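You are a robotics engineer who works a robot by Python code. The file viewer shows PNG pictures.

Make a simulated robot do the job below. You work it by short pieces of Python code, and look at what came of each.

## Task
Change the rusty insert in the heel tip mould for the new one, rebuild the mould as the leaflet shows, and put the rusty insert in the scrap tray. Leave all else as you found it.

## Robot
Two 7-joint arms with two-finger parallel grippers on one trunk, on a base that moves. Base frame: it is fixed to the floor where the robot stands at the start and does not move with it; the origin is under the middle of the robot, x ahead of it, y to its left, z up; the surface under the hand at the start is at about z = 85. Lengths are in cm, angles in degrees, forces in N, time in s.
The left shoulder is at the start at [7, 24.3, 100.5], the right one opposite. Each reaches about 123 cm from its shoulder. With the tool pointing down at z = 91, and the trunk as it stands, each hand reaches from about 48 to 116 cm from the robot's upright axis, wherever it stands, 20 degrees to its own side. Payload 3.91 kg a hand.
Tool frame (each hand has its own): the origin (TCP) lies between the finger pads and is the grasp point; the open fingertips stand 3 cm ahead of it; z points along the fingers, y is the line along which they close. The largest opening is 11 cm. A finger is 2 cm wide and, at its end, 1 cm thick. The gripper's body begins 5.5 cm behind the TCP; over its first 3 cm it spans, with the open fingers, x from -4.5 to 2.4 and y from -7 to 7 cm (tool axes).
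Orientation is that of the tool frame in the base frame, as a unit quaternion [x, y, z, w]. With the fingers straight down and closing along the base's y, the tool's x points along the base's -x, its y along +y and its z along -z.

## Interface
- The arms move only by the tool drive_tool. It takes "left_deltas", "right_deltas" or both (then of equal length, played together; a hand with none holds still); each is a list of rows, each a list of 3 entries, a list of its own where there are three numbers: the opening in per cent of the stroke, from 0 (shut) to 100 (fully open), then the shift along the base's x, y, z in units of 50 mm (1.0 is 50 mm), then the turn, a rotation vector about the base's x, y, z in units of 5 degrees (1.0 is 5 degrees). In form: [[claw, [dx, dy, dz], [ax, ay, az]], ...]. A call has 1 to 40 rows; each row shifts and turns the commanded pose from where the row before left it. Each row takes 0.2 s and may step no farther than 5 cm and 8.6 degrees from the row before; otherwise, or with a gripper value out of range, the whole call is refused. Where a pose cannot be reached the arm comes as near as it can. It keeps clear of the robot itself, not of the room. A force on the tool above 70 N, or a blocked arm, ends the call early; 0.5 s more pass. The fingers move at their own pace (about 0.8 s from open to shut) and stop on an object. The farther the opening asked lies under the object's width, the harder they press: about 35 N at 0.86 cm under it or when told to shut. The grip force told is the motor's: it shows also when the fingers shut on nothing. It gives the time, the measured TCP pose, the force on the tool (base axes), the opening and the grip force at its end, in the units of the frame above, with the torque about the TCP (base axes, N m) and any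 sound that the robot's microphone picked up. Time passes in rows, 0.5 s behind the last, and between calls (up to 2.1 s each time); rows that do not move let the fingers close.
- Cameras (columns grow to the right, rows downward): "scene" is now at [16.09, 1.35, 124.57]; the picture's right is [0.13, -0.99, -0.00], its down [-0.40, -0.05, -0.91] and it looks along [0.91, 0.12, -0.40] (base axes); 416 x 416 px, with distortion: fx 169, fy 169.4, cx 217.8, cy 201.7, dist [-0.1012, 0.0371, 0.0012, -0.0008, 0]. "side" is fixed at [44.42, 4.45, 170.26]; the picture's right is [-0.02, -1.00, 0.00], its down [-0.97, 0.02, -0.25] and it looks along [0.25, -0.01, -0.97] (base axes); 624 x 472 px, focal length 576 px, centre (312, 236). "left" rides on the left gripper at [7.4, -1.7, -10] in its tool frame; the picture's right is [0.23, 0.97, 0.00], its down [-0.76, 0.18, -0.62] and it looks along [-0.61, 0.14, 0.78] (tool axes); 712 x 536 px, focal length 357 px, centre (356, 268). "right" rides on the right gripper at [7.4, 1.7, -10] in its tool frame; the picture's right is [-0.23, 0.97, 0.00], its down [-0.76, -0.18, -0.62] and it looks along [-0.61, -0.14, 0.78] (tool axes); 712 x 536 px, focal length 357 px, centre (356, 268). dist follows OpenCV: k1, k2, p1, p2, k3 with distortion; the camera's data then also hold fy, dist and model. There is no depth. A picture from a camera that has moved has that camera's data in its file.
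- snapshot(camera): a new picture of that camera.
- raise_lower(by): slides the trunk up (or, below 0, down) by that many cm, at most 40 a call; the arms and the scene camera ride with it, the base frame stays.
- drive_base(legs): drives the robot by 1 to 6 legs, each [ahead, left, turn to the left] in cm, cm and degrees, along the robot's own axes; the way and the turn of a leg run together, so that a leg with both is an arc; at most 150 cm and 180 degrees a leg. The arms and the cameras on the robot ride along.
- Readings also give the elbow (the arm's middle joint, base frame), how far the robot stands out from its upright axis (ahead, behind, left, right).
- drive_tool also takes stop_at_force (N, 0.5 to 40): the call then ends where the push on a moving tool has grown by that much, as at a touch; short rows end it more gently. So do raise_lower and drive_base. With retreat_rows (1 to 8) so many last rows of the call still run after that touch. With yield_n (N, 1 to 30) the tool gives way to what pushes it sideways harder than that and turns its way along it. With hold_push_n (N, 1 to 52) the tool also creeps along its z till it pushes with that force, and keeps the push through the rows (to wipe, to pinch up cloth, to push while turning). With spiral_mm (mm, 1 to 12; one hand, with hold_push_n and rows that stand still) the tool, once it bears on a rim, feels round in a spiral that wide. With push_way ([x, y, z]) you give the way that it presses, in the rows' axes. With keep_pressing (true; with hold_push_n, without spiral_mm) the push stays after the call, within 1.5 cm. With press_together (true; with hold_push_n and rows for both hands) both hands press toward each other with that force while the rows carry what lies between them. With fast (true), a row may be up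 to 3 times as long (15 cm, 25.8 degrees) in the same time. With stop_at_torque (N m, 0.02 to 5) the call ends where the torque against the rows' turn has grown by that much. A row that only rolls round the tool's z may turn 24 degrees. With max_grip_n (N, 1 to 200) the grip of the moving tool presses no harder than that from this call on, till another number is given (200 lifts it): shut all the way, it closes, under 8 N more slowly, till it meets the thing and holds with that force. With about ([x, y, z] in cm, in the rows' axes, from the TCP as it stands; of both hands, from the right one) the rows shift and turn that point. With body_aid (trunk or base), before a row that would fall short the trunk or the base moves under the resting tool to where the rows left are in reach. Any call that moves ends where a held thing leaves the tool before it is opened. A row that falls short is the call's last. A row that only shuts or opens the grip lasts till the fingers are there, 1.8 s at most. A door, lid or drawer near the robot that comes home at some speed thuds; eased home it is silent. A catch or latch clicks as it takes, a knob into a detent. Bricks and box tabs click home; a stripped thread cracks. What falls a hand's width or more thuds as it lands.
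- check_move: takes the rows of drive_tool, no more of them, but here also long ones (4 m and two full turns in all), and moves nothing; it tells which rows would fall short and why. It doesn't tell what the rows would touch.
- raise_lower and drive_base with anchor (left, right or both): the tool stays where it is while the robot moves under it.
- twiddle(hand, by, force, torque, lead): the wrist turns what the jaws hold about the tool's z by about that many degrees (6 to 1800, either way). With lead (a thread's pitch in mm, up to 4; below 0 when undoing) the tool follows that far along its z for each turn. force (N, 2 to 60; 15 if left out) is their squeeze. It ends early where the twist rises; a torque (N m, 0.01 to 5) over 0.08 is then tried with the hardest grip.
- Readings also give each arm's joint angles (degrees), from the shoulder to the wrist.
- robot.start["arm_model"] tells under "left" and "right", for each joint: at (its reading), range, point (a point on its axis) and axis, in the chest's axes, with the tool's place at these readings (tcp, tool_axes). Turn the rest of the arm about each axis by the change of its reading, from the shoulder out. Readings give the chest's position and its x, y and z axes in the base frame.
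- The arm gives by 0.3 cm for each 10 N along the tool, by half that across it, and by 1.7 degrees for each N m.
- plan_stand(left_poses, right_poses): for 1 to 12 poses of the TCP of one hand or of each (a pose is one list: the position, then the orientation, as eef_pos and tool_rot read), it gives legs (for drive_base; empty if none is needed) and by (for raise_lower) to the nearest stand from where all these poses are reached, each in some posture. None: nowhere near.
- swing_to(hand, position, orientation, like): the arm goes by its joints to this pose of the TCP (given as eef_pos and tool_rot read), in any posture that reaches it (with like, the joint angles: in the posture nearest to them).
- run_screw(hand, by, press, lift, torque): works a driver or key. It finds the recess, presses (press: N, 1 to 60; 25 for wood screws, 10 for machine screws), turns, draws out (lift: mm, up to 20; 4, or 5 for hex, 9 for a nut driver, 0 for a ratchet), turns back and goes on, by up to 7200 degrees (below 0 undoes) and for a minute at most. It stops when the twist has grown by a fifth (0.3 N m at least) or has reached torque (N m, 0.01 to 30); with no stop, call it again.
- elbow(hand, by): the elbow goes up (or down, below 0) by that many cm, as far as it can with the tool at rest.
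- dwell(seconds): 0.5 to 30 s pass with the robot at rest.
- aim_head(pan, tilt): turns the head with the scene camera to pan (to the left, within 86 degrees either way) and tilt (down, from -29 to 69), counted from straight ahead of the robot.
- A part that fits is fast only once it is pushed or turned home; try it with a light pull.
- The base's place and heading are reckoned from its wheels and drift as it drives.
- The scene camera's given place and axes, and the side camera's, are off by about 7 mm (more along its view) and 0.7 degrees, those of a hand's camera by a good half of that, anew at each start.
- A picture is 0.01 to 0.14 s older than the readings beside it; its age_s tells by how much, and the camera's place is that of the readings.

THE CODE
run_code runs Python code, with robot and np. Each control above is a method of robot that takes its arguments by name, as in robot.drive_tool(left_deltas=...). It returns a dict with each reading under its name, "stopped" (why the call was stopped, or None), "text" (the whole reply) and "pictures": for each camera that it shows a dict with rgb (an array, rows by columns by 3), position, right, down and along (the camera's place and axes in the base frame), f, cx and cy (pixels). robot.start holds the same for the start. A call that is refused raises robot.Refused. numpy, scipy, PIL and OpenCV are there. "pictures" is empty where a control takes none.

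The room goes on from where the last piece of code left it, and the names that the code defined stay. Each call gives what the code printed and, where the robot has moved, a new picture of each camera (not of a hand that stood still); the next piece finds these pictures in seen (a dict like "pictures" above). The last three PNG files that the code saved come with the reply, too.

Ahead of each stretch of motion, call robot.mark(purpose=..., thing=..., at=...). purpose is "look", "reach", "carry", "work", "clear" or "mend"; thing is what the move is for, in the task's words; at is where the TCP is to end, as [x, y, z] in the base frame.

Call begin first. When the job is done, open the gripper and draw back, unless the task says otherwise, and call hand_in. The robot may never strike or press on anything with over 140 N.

Request:
begin()

```text
The code runs in /workdir/runs/start0.
time_s: 0.0
left_eef_pos: [72.44, 25.07, 109.01]
left_tool_rot: [0.001, 1.0, 0.001, -0.002]
left_wrist_force: [0.9, 0.3, -0.2]
left_ft_torque: [-0.01, -0.02, 0.01]
left_width: 11.01
left_grip_force: 0.1
left_joint angles: [96.8, 47.5, -67.3, 103.7, 101.5, -115.3, 59.7]
left_elbow: [45.45, 61.52, 106.41]
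right_eef_pos: [61.01, -19.68, 102.92]
right_tool_rot: [0.0, 1.0, -0.001, 0.0]
right_wrist_force: [1.2, 0.2, 0.1]
right_ft_torque: [0.02, -0.01, -0.03]
right_width: 11.0
right_grip_force: 0.1
right_joint angles: [87.0, 47.9, -59.1, 121.4, -76.4, 115.2, -104.1]
right_elbow: [45.58, -62.21, 100.35]
trunk travel left (down, up): [-45.0, 49.0]
robot x, y, heading: [-0.05, 0.1, -0.2]
stands out: [78.8, 27.0, 71.3, 71.6]
chest position: [1.04, 0.08, 100.3]
chest axes: [[1.0, 0.0, -0.0094], [0.0, 1.0, -0.0002], [0.0094, 0.0002, 1.0]]
head pan, tilt: [7.6, 23.3]
at 0 s; pictures: scene, right, left, side
```

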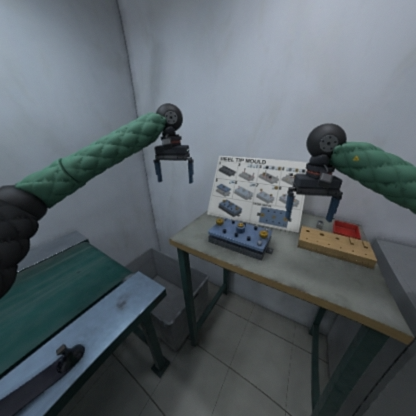

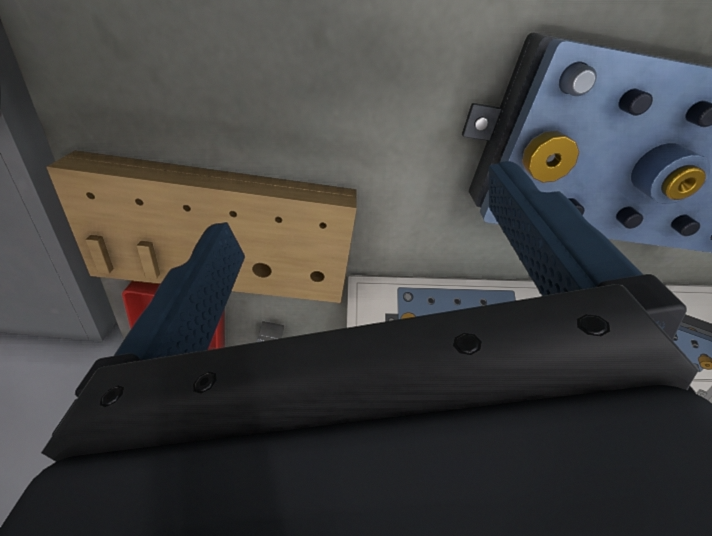

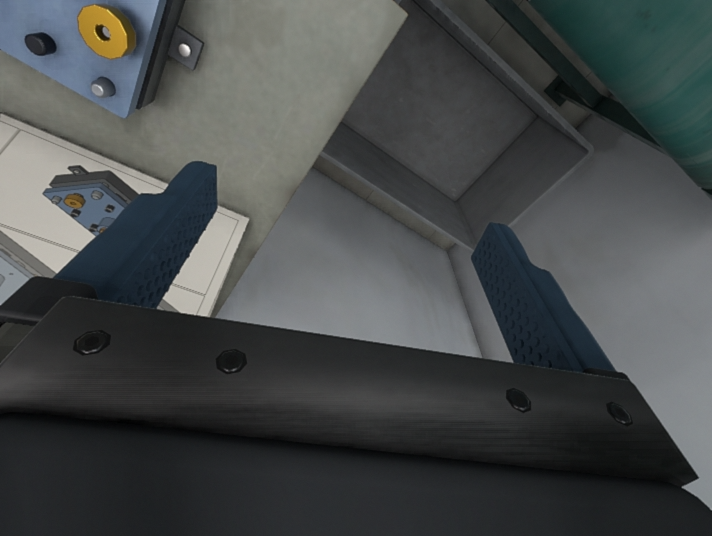

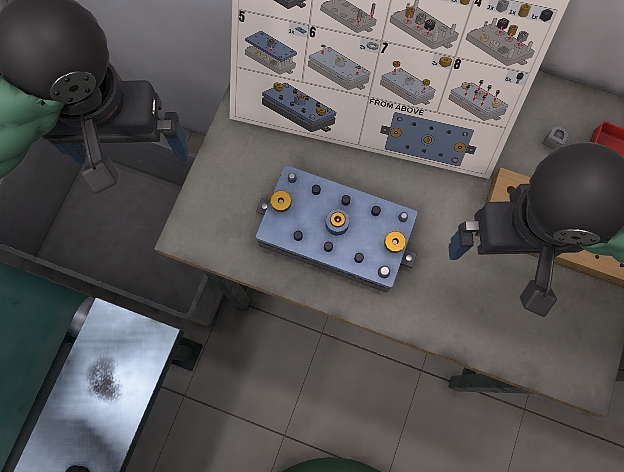

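```python
from PIL import Image
import cv2, json
st=robot.start
print({k:v for k,v in st.items() if k not in('pictures','text')})
for k,p in st['pictures'].items():
    print(k,{a:b for a,b in p.items() if a!='rgb'}, p['rgb'].shape)
def save(img,name,box=None,s=3):
    im=Image.fromarray(img)
    if box: im=im.crop(box)
    im=im.resize((int(im.width*s),int(im.height*s)),Image.BICUBIC)
    im.save(name)
P=st['pictures']
save(P['side']['rgb'],'a.png',(220,0,570,190),4)
save(P['scene']['rgb'],'b.png',(190,140,400,290),6)
save(P['side']['rgb'],'c.png',(240,100,624,320),4)
```

```text
{'stopped': None, 'time_s': 0.0, 'left_eef_pos': [72.44, 25.07, 109.01], 'left_tool_rot': [0.001, 1.0, 0.001, -0.002], 'left_wrist_force': [0.9, 0.3, -0.2], 'left_ft_torque': [-0.01, -0.02, 0.01], 'left_width': 11.01, 'left_grip_force': 0.1, 'left_joint angles': [96.8, 47.5, -67.3, 103.7, 101.5, -115.3, 59.7], 'left_elbow': [45.45, 61.52, 106.41], 'right_eef_pos': [61.01, -19.68, 102.92], 'right_tool_rot': [0.0, 1.0, -0.001, 0.0], 'right_wrist_force': [1.2, 0.2, 0.1], 'right_ft_torque': [0.02, -0.01, -0.03], 'right_width': 11.0, 'right_grip_force': 0.1, 'right_joint angles': [87.0, 47.9, -59.1, 121.4, -76.4, 115.2, -104.1], 'right_elbow': [45.58, -62.21, 100.35], 'trunk travel left (down, up)': [-45.0, 49.0], 'robot x, y, heading': [-0.05, 0.1, -0.2], 'stands out': [78.8, 27.0, 71.3, 71.6], 'chest position': [1.04, 0.08, 100.3], 'chest axes': [[1.0, 0.0, -0.0094], [0.0, 1.0, -0.0002], [0.0094, 0.0002, 1.0]], 'head pan, tilt': [7.6, 23.3], 'arm_model': {'left': {'at': [96.8, 47.53, -67.34, 103.72, 101.52, -115.31, 59.65], 'range': [[-66.0, 170.0], [-23.0, 147.0], [-147.0, 147.0], [2.0, 144.0], [-164.0, 164.0], [-115.0, 115.0], [-172.0, 172.0]], 'point': [[6.05, 15.57, 0.13], [6.05, 24.23, 0.14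], [16.92, 36.2, 1.54], [44.59, 61.81, 6.55], [54.73, 51.46, 14.22], [69.98, 24.97, 28.99], [70.08, 24.97, 23.49]], 'axis': [[0.0, -1.0, -0.0002], [-0.1277, -0.0002, 0.9918], [-0.6696, -0.7377, -0.0863], [0.3998, -0.26, -0.879], [-0.4492, 0.7803, -0.4351], [-0.8627, -0.5054, -0.0156], [-0.0178, -0.0006, 0.9998]], 'slides': [False, False, False, False, False, False, False], 'tcp': [70.32, 24.98, 9.99], 'tool_axes': [[-0.9998, -0.0001, -0.0178], [-0.0002, 1.0, 0.0006], [0.0178, 0.0006, -0.9998]]}, 'right': {'at': [87.03, 47.94, -59.12, 121.38, -76.43, 115.23, -104.11], 'range': [[-66.0, 170.0], [-23.0, 147.0], [-147.0, 147.0], [2.0, 144.0], [-164.0, 164.0], [-115.0, 115.0], [-172.0, 172.0]], 'point': [[6.05, -15.6, 0.13], [6.05, -24.27, 0.13], [16.91, -36.31, -0.33], [44.69, -62.28, 0.39], [51.5, -49.51, 8.1], [58.75, -19.73, 22.69], [58.84, -19.73, 17.19]], 'axis': [[0.0, -1.0, -0.0002], [-0.0424, 0.0002, -0.9991], [0.6693, -0.7424, -0.0285], [-0.3444, -0.344, 0.8735], [0.2135, 0.8774, 0.4297], [-0.9695, 0.2444, -0.0173], [0.0178, -0.0004, -0.9998]], 'slides': [False, False, False, False, False, False, False], 'tcp': [59.08, -19.74, 3.69], 'tool_axes': [[-0.9998, 0.0006, -0.0178], [0.0006, 1.0, -0.0004], [0.0178, -0.0004, -0.9998]]}}}
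scene {'position': array([ 16.09,   1.35, 124.57]), 'right': array([ 0.1325, -0.9912, -0.0011]), 'down': array([-0.4014, -0.0527, -0.9144]), 'along': array([ 0.9063,  0.1216, -0.4048]), 'f': 169.0, 'cx': 217.8, 'cy': 201.7, 'fy': 169.4, 'dist': array([-0.1012,  0.0371,  0.0012, -0.0008,  0.    ]), 'model': 'radial', 'age_s': 0.041} (416, 416, 3)
right {'position': array([ 53.54, -18.04, 112.95]), 'right': array([ 2.257e-01,  9.742e-01, -6.000e-04]), 'down': array([ 0.762 , -0.1762,  0.6232]), 'along': array([ 0.6071, -0.1411, -0.782 ]), 'f': 356.6, 'cx': 356.0, 'cy': 268.0, 'age_s': 0.047} (536, 712, 3)
left {'position': array([ 65.03,  23.37, 119.08]), 'right': array([-0.2281,  0.9736,  0.001 ]), 'down': array([0.7618, 0.1779, 0.6229]), 'along': array([ 0.6063,  0.1429, -0.7824]), 'f': 356.6, 'cx': 356.0, 'cy': 268.0, 'age_s': 0.024} (536, 712, 3)
side {'position': array([ 44.42,   4.45, 170.26]), 'right': array([-0.0208, -0.9998,  0.    ]), 'down': array([-0.9678,  0.0201, -0.251 ]), 'along': array([ 0.251 , -0.0052, -0.968 ]), 'f': 575.9, 'cx': 312.0, 'cy': 236.0, 'age_s': 0.034} (472, 624, 3)
at 0 s; pictures: a.png, b.png, c.png
```

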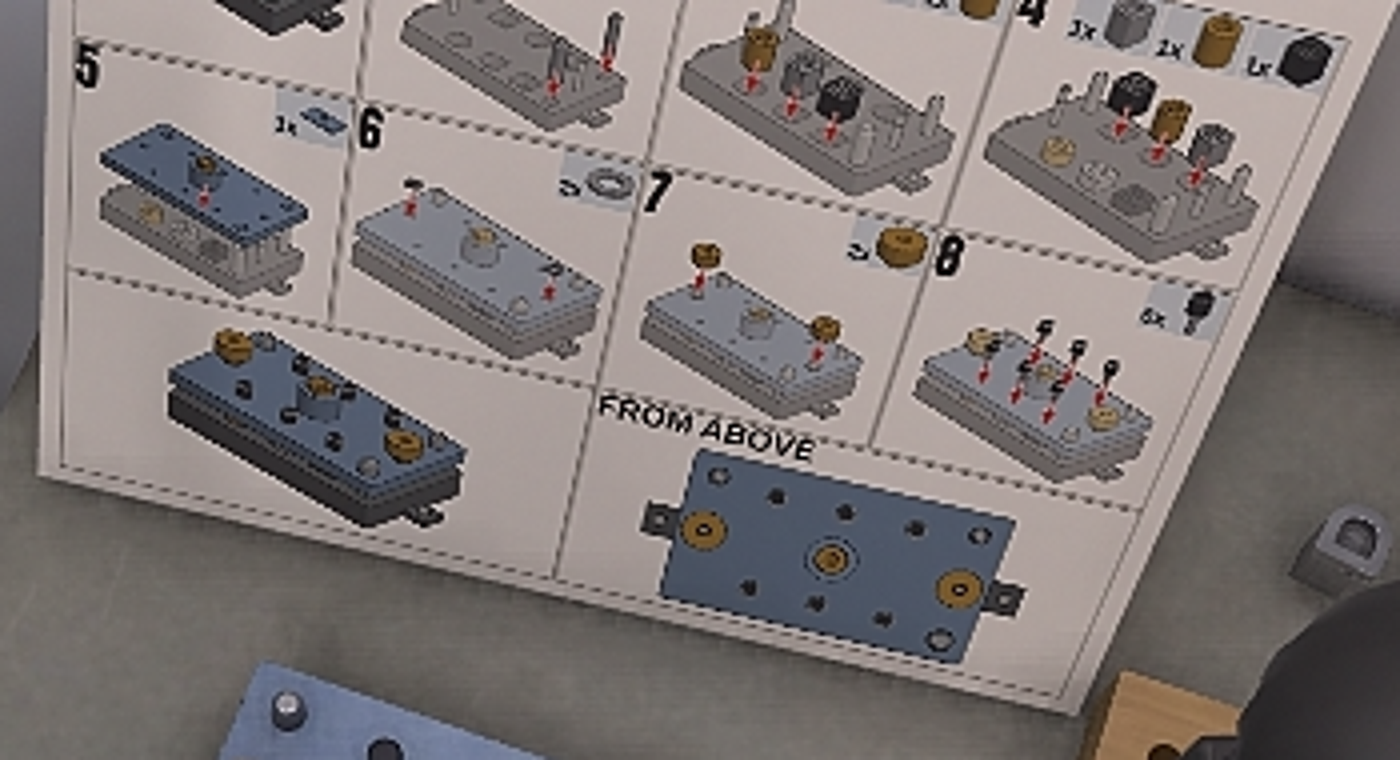

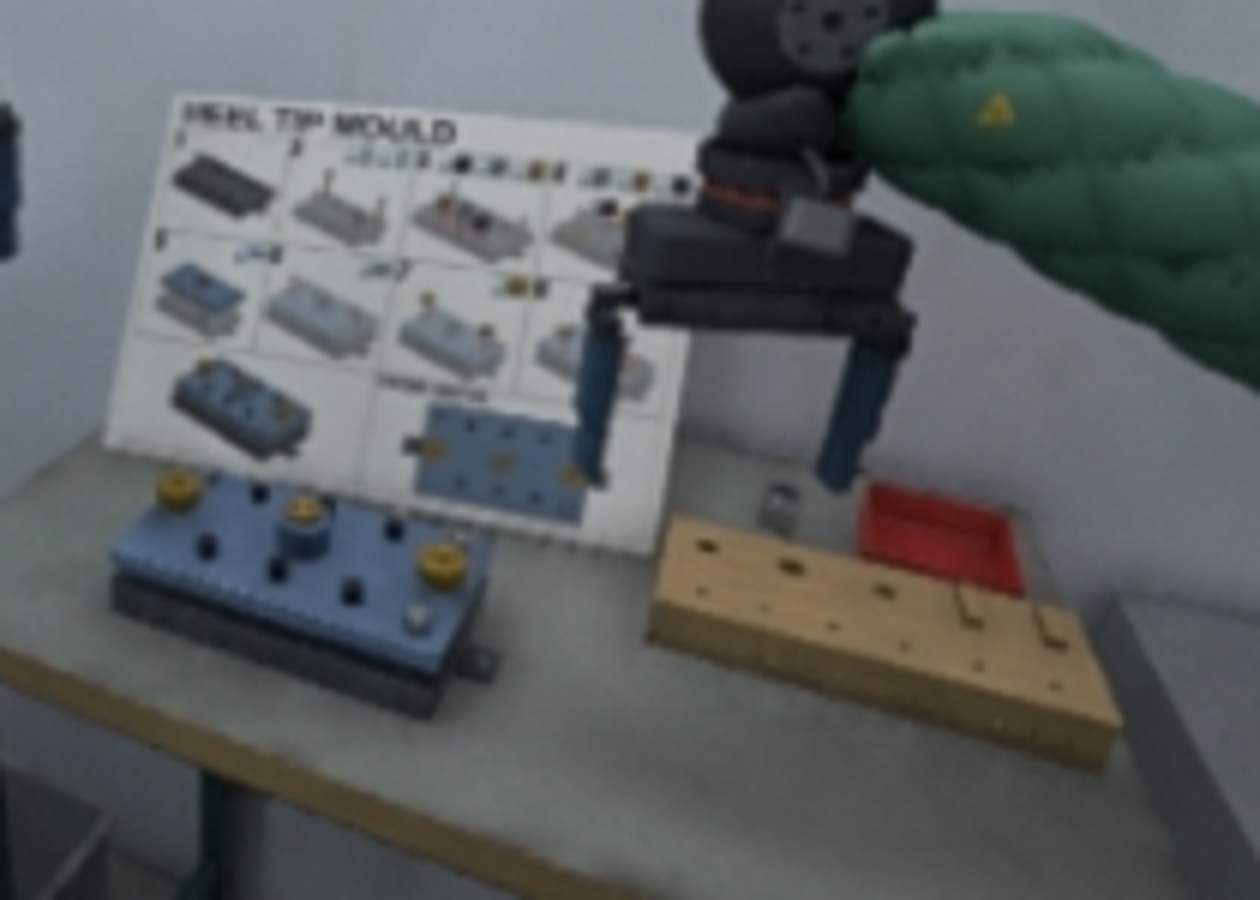

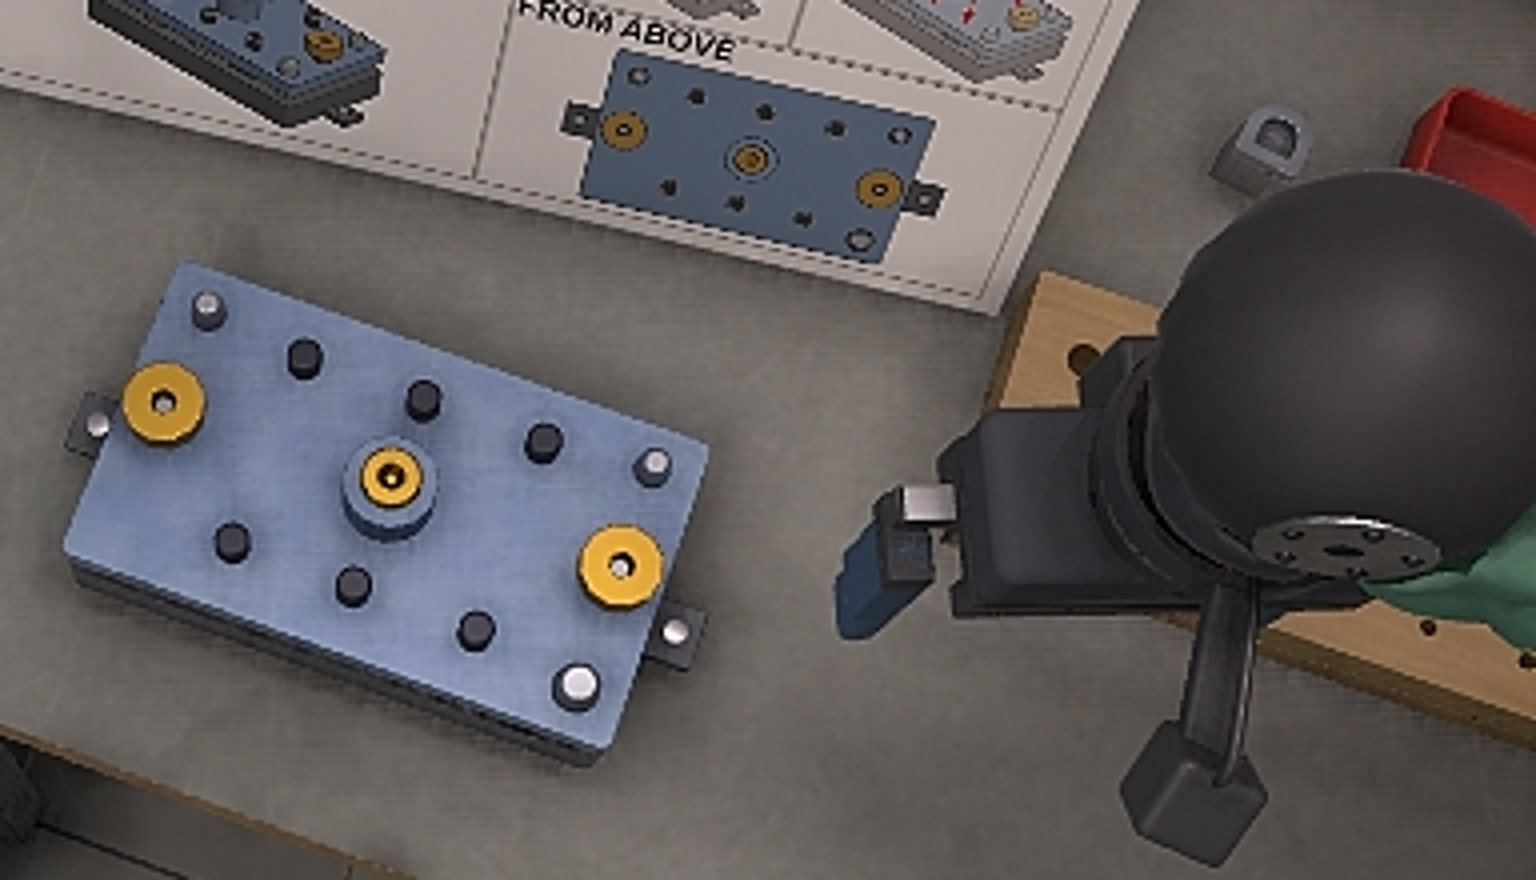

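```python
from scipy.spatial.transform import Rotation as R
def snap(c,n=1):
    r=robot.snapshot(camera=c); p=r['pictures'][c]
    if n>1:
        acc=p['rgb'].astype(float)
        for i in range(n-1):
            acc+=robot.snapshot(camera=c)['pictures'][c]['rgb']
        p=dict(p); p['rgb']=np.clip(acc/n,0,255).round().astype(np.uint8)
    return p
S0={c:snap(c,6) for c in ('side','right','left','scene')}
save(S0['right']['rgb'],'a.png',(440,10,712,290),5)
save(S0['right']['rgb'],'b.png',(30,130,400,370),4)
save(S0['left']['rgb'],'c.png',(0,0,260,320),4)
```

```text
at 0 s; pictures: a.png, b.png, c.png
```

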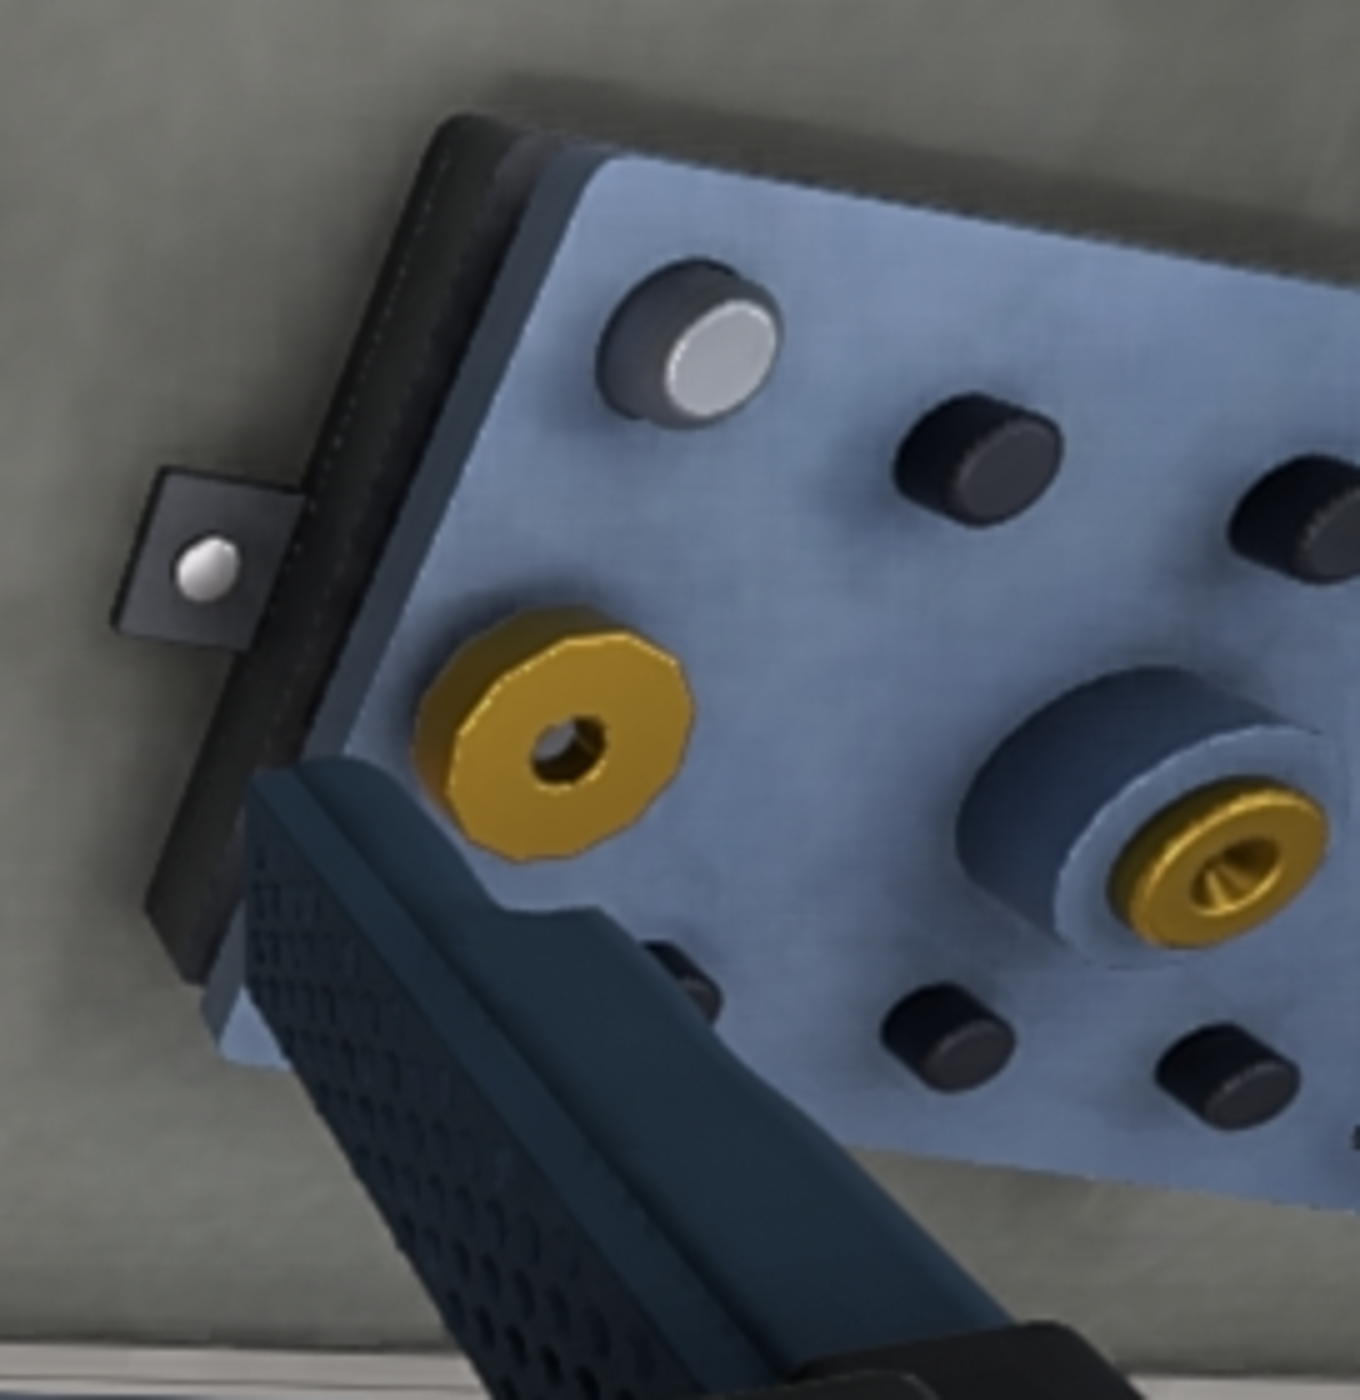

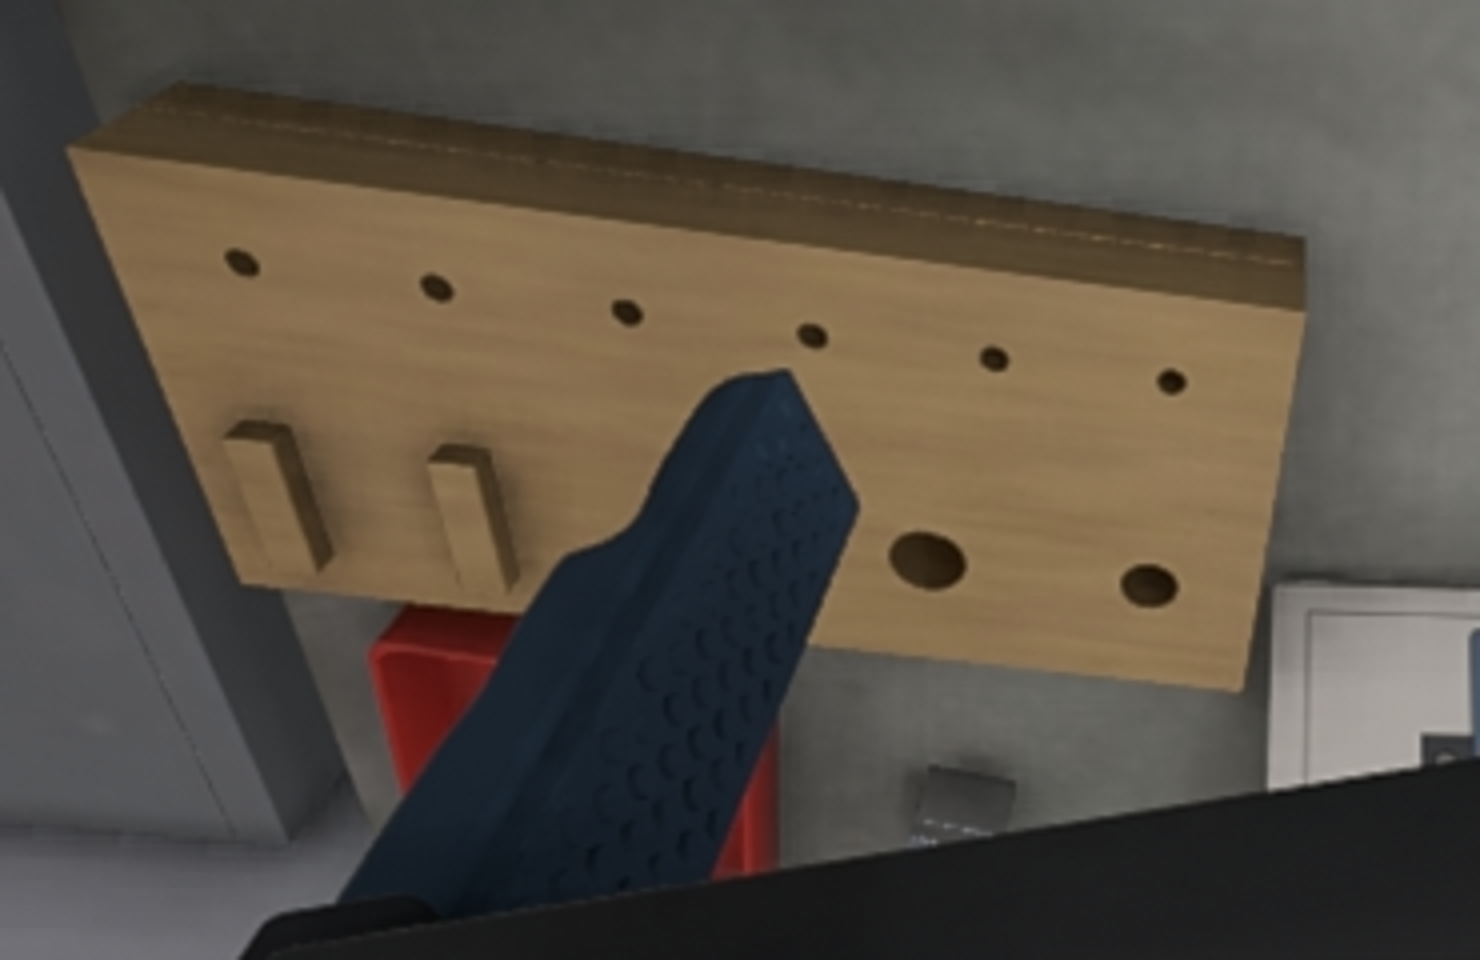

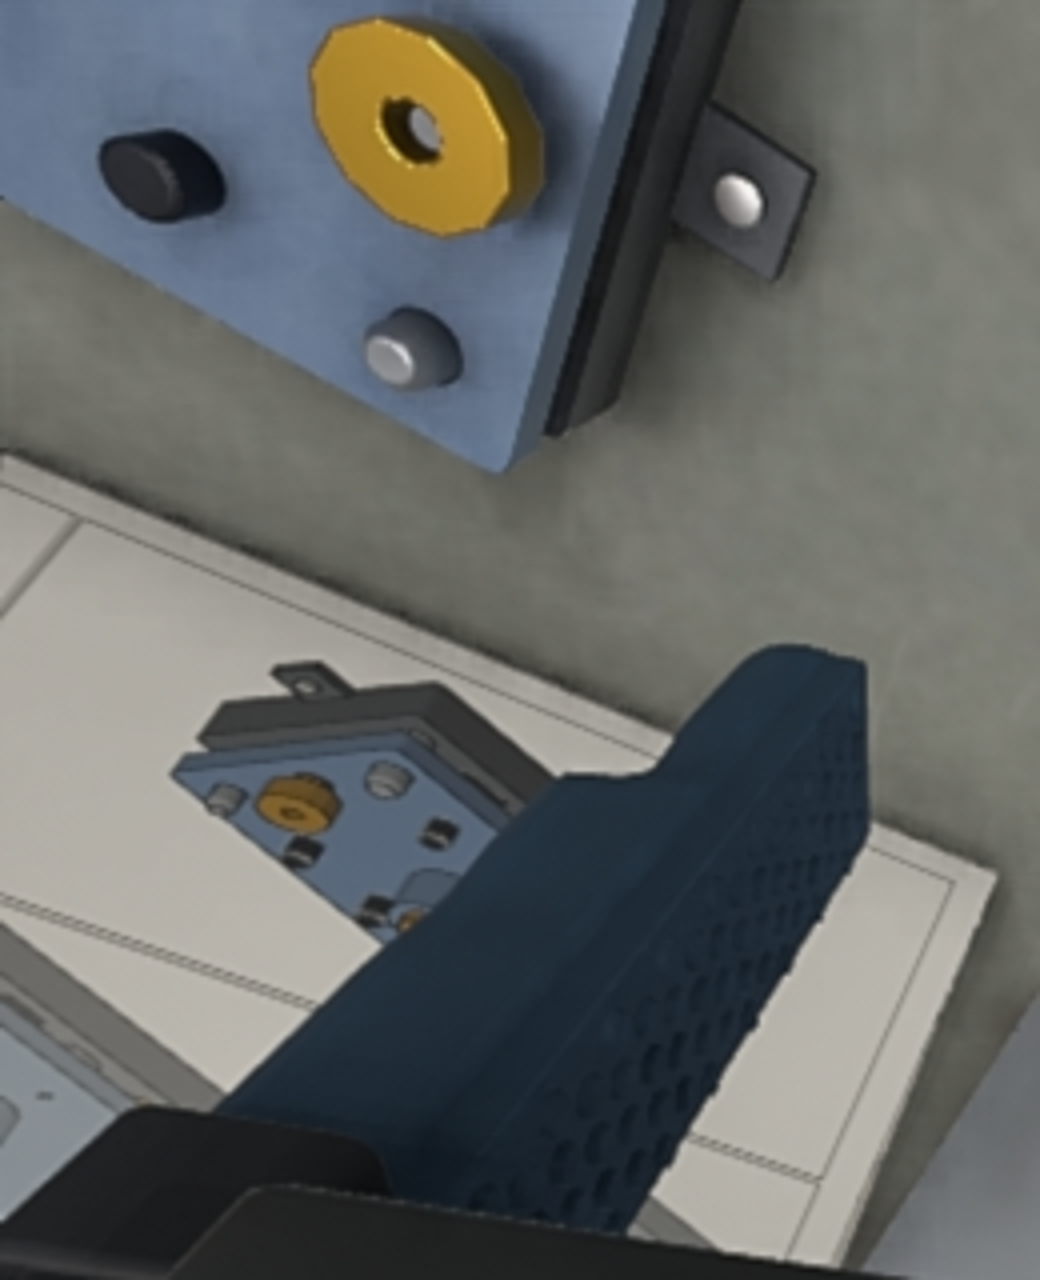

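```python
np.set_printoptions(precision=2,suppress=True,linewidth=150)
def ray(p,u,v):
    x=(u-p['cx'])/p['f']; y=(v-p['cy'])/p.get('fy',p['f'])
    if 'dist' in p:
        q=cv2.undistortPoints(np.array([[[x,y]]],float),np.eye(3),np.array(p['dist'],float))[0,0]; x,y=q
    d=np.array(p['along'])+x*np.array(p['right'])+y*np.array(p['down'])
    return np.array(p['position'],float),d/np.linalg.norm(d)
def onz(p,u,v,z):
    o,d=ray(p,u,v); return o+d*(z-o[2])/d[2]
def proj(p,X):
    X=np.array(X,float)-p['position']
    z=X@p['along']; x=X@p['right']/z; y=X@p['down']/z
    if 'dist' in p:
        k1,k2,p1,p2,k3=p['dist']; r2=x*x+y*y; k=1+k1*r2+k2*r2*r2+k3*r2**3
        x,y=x*k+2*p1*x*y+p2*(r2+2*x*x), y*k+p1*(r2+2*y*y)+2*p2*x*y
    return np.stack([p['cx']+p['f']*x,p['cy']+p.get('fy',p['f'])*y],-1)
def tri(*obs):
    A=np.zeros((3,3));b=np.zeros(3);rs=[]
    for p,u,v in obs:
        o,d=ray(p,u,v);M=np.eye(3)-np.outer(d,d);A+=M;b+=M@o;rs.append((o,M))
    X=np.linalg.solve(A,b)
    return X,np.array([np.linalg.norm(M@(X-o)) for o,M in rs])
sd,rt,lf=S0['side'],S0['right'],S0['left']
F={'bigdowel':((384.75,270.75),(584,81.6)),'pinNR':((359.25,257),(640,103.6)),'nutR':((395.25,241.25),(554,159.6)),
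'sprue':((337.75,219),(686.4,184.4)),'pinFM':((346,199.25),(633,221)),'pinFL':((316,188.75),(690,229)),'earR':((408.75,257.75),(481.6,123.6)),
'cornerNR':((391.5,287),(561,40.5)),'cornerFR':((417.3,211.3),(484,221.5)),'rackFL':((501,167.6),(340.5,302.8)),'rackHoleL':((511,190),(317.3,276.5))}
for k,(a,b) in F.items(): print(k,*tri((sd,*a),(rt,*b)))
FL={'nutL':((281,200.5),(103,32)),'dowelFL':((291.8,175.8),(97,90)),'pinFL':((316,188.75),(35,44.5)),'earL':((264.5,206),(184.5,50)),'cornerFL':((286,165.3),(124.5,118))}
for k,(a,b) in FL.items(): print(k,*tri((sd,*a),(lf,*b)))
for u,v in [(242,263),(436,288),(627,312),(812,336),(994,358),(1171,382),(927,560),(1149,586),(68,148),(1307,312),(1242,691),(240,582)]:
    print(onz(rt,30+u/4,130+v/4,88))
print('table',[onz(sd,u,v,85) for u,v in[(157,251),(605,415),(231,120),(489,178),(556,138),(596,135)]])
```

```text
bigdowel [60.32 -6.25 90.24] [0.44 0.44]
pinNR [62.38 -2.75 90.15] [0.42 0.42]
nutR [64.24 -7.88 91.38] [0.4 0.4]
sprue [67.52  0.17 91.95] [0.4 0.4]
pinFM [70.94 -1.25 90.35] [0.4 0.4]
pinFL [72.68  3.1  90.28] [0.41 0.41]
earR [ 63.15 -10.67  85.44] [0.44 0.44]
cornerNR [58.2  -7.21 88.91] [0.44 0.44]
cornerFR [ 68.98 -11.66  89.81] [0.35 0.35]
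rackFL [ 75.35 -24.5   89.51] [0.06 0.06]
rackHoleL [ 71.73 -25.57  89.69] [0.08 0.08]
nutL [70.61  8.29 91.72] [0.46 0.46]
dowelFL [74.57  6.78 91.1 ] [0.45 0.45]
pinFL [72.56  3.25 90.93] [0.46 0.46]
earL [71.72 11.1  85.79] [0.47 0.47]
cornerFL [76.69  7.68 89.88] [0.43 0.43]
[ 61.36 -40.87  88.  ]
[ 62.68 -37.55  88.  ]
[ 64.   -34.19  88.  ]
[ 65.33 -30.87  88.  ]
[ 66.62 -27.51  88.  ]
[ 67.97 -24.19  88.  ]
[ 71.23 -30.85  88.  ]
[ 73.08 -26.21  88.  ]
[ 58.64 -42.4   88.  ]
[ 67.03 -21.12  88.  ]
[ 76.77 -24.98  88.  ]
[ 68.31 -46.34  88.  ]
table [array([64.66, 27.58, 85.  ]), array([ 39.5 , -36.93,  85.  ]), array([86.13, 16.66, 85.  ]), array([ 75.36, -23.99,  85.  ]), array([ 81.91, -35.38,  85.  ]), array([ 82.3 , -41.85,  85.  ])]
at 0 s; pictures: none, as the robot has not moved
```

```python
YAW=-21.4
def Rdown(yaw): return R.from_euler('z',yaw,degrees=True)*R.from_quat([0,1,0,0])
U=np.array([np.cos(np.radians(YAW)),np.sin(np.radians(YAW)),0]); V=np.array([-U[1],U[0],0]); Z=np.array([0,0,1.])
def uv(X): X=np.array(X,float); return np.stack([X@U,X@V,X[...,2]],-1)
def xyz(u,v,z): return u*U+v*V+z*Z
last=st
def pose(h='right',r=None):
    r=r or last
    return np.array(r[h+'_eef_pos'],float),R.from_quat(r[h+'_tool_rot'])
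def chk(pts,h='right'):
    p,q=pose(h); rows=[]
    for P_,yaw in pts:
        Q=Rdown(yaw); rows.append([30,list((np.array(P_)-p)/5),list((Q*q.inv()).as_rotvec(degrees=True)/5)]); p=np.array(P_,float);q=Q
    r=robot.check_move(**{h+'_deltas':rows}); print(r['text'])
chk([((62.4,-2.75,99),YAW),((62.4,-2.75,92),YAW),((62.4,-2.75,100),YAW),((68,-24,100),YAW),((68,-24,91),YAW),((61,-41,100),YAW),((61,-41,91),YAW),((70.6,8.3,100),YAW),((70.6,8.3,92),YAW),((55,-24,100),YAW),((55,-24,89),YAW),((81,-35,100),YAW),((81,-35,89),YAW)])
for k in ['bigdowel','pinNR','nutR','sprue','pinFM','pinFL','cornerNR','cornerFR']:
    a,b=F[k]; print(k,uv(tri((sd,*a),(rt,*b))[0]))
save(S0['right']['rgb'],'a.png',None,2)
```

```text
every row is in reach
bigdowel [58.44 16.19 90.24]
pinNR [59.09 20.2  90.15]
nutR [62.69 16.11 91.38]
sprue [62.81 24.8  91.95]
pinFM [66.5  24.72 90.35]
pinFL [66.54 29.4  90.28]
cornerNR [56.82 14.52 88.91]
cornerFR [68.47 14.31 89.81]
at 0 s; pictures: scene, side, a.png
```

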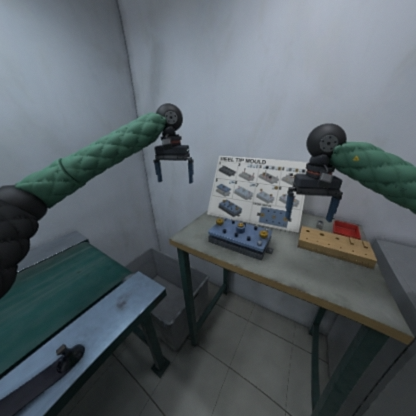

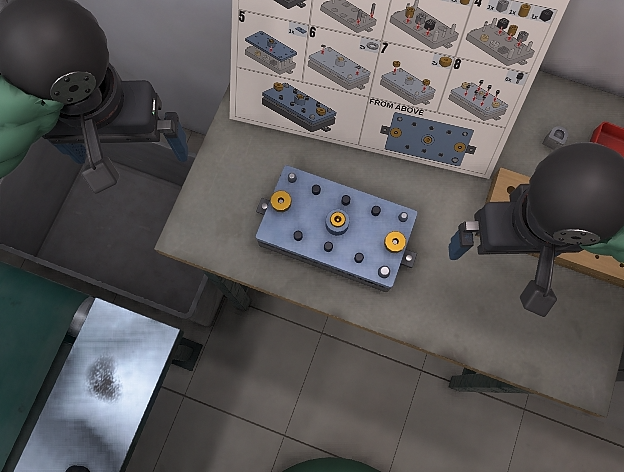

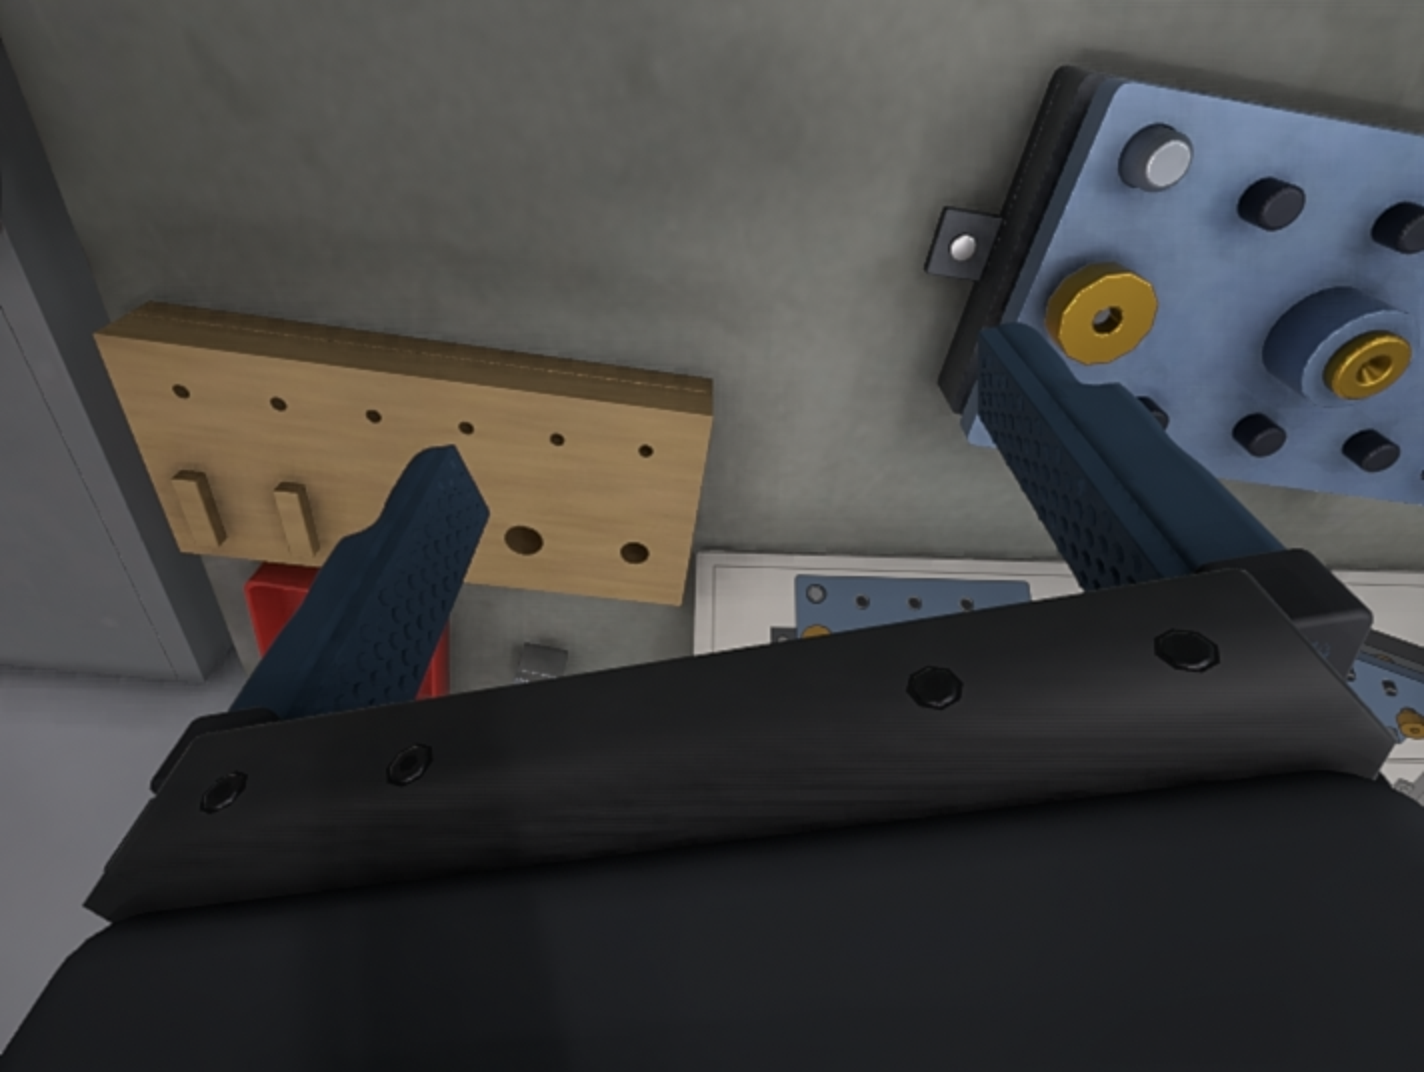

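```python
from scipy.spatial.transform import Slerp
LOG=[]
cmd={'right':[np.array(st['right_eef_pos'],float),R.from_quat(st['right_tool_rot']),100.],
     'left':[np.array(st['left_eef_pos'],float),R.from_quat(st['left_tool_rot']),100.]}
def pct(w): return float(np.clip(w/11*100,0,100))
def show(r,h='right'):
    p,q=pose(h,r); e=(q*Rdown(0).inv()).as_euler('xyz',degrees=True)
    print(f"t={r['time_s']} stop={r['stopped']} uv={uv(p)} rpy={e} w={r[h+'_width']} g={r[h+'_grip_force']} F={r[h+'_wrist_force']} T={r[h+'_ft_torque']}",
          {k:v for k,v in r.items() if 'sound' in k or 'heard' in k or 'mean' in k} or '')
def path_rows(p0,q0,c0,pts,q1=None,c1=None,step=3.5,rstep=7,blend=1.5,n=None,cspan=(0,1),rspan=(0,1)):
    P_=[np.array(p0,float)]+[np.array(p,float) for p in pts]
    # round the corners
    dense=[P_[0]]
    for i in range(1,len(P_)-1):
        a,b,c=P_[i-1],P_[i],P_[i+1]
        la,lc=np.linalg.norm(b-a),np.linalg.norm(c-b)
        if la<1e-6 or lc<1e-6: continue
        s=b+(a-b)/la*min(blend,la/2); e=b+(c-b)/lc*min(blend,lc/2)
        for t in np.linspace(0,1,9): dense.append((1-t)**2*s+2*t*(1-t)*b+t*t*e)
    dense.append(P_[-1]); dense=np.array(dense)
    s=np.r_[0,np.cumsum(np.linalg.norm(np.diff(dense,axis=0),axis=1))]; L=s[-1]
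    q1=q1 if q1 is not None else q0; rv=(q1*q0.inv()).as_rotvec(degrees=True); A=np.linalg.norm(rv)
    if n is None: n=int(max(1,np.ceil(1.4*L/step),np.ceil(1.4*A/rstep/(rspan[1]-rspan[0]))))
    t=np.linspace(0,1,n+1); f=0.25*t+0.75*(3*t*t-2*t**3)
    X=np.stack([np.interp(f*L,s,dense[:,k]) for k in range(3)],1) if L>1e-6 else np.tile(dense[0],(n+1,1))
    tr=np.clip((t-rspan[0])/(rspan[1]-rspan[0]),0,1); fr=0.25*tr+0.75*(3*tr*tr-2*tr**3)
    c1=c0 if c1 is None else c1
    rows=[]
    for i in range(n):
        c=c1 if t[i+1]>cspan[0] else c0
        rows.append([float(c),[float(x) for x in (X[i+1]-X[i])/5],[float(x) for x in rv*(fr[i+1]-fr[i])/5]])
    return rows
def run(rows,h='right',**kw):
    global last
    r=robot.drive_tool(**{h+'_deltas':rows},**kw); last=r; LOG.append(r)
    c=cmd[h]
    for row in rows:
        c[0]=c[0]+np.array(row[1])*5; c[1]=R.from_rotvec(np.array(row[2])*5,degrees=True)*c[1]; c[2]=row[0]
    if r['stopped'] or kw.get('hold_push_n') or kw.get('yield_n'):
        c[0],c[1]=pose(h,r)
    show(r,h); return r
def go(pts,yaw=None,w=None,h='right',q=None,hold=0,kw={},**k):
    p0,q0=pose(h); c0=cmd[h][2]; cmd[h][0],cmd[h][1]=p0,q0
    if np.ndim(pts)==1: pts=[pts]
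    q1=q if q is not None else (Rdown(yaw) if yaw is not None else None)
    rows=path_rows(p0,q0,c0,pts,q1,None if w is None else pct(w),**k)
    rows+= [[rows[-1][0],[0,0,0],[0,0,0]]]*hold
    return run(rows,h,**kw)
VIEWS=[]
def view(c='right',n=4,tag=''):
    p=snap(c,n); p['tag']=tag; p['tcp']=pose(c) if c in('left','right') else None; p['w']=last.get(c+'_width'); VIEWS.append(p); return p
p0=dict(S0['right']); p0['tcp']=pose('right',st); p0['tag']='start'; p0['w']=11.0; VIEWS.append(p0)
robot.mark(purpose='reach',thing='near right pin of the mould',at=[62.4,-2.75,92.5])
r=go([(62.4,-2.75,97.5)],yaw=YAW,w=3.0)
print(r['text'])
v1=view(tag='hover1')
save(v1['rgb'],'a.png',None,2)
```

```text
t=2.6 stop=None uv=[58.86 20.21 97.68] rpy=[ -0.13   0.09 -21.56] w=3.02 g=0.0 F=[0.2, 0.3, -0.3] T=[0.0, -0.03, 0.0] 
time_s: 2.6
left_eef_pos: [72.44, 25.16, 109.07]
left_tool_rot: [0.001, 1.0, 0.001, -0.002]
left_wrist_force: [0.4, 0.4, -0.6]
left_ft_torque: [0.02, 0.0, -0.03]
left_width: 11.01
left_grip_force: 0.1
left_joint angles: [96.6, 47.6, -67.2, 103.9, 101.4, -115.3, 59.7]
left_elbow: [45.84, 62.03, 106.65]
right_eef_pos: [62.18, -2.66, 97.68]
right_tool_rot: [0.187, 0.982, -0.001, -0.001]
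right_wrist_force: [0.2, 0.3, -0.3]
right_ft_torque: [0.0, -0.03, 0.0]
right_width: 3.02
right_grip_force: 0.0
right_joint angles: [98.4, 34.0, -80.2, 117.3, -77.5, 99.6, -73.4]
right_elbow: [53.58, -51.22, 108.35]
right joints allow a turn about the tool's z of: [250.0, -100.0]
trunk travel left (down, up): [-45.0, 49.0]
robot x, y, heading: [-0.05, 0.1, -0.2]
stands out: [78.8, 27.0, 71.5, 59.6]
chest position: [1.11, 0.15, 100.6]
chest axes: [[1.0, 0.0001, -0.0099], [-0.0001, 1.0, -0.0013], [0.0099, 0.0013, 1.0]]
head pan, tilt: [7.6, 23.3]
at 3 s; pictures: scene, right, side, a.png
```

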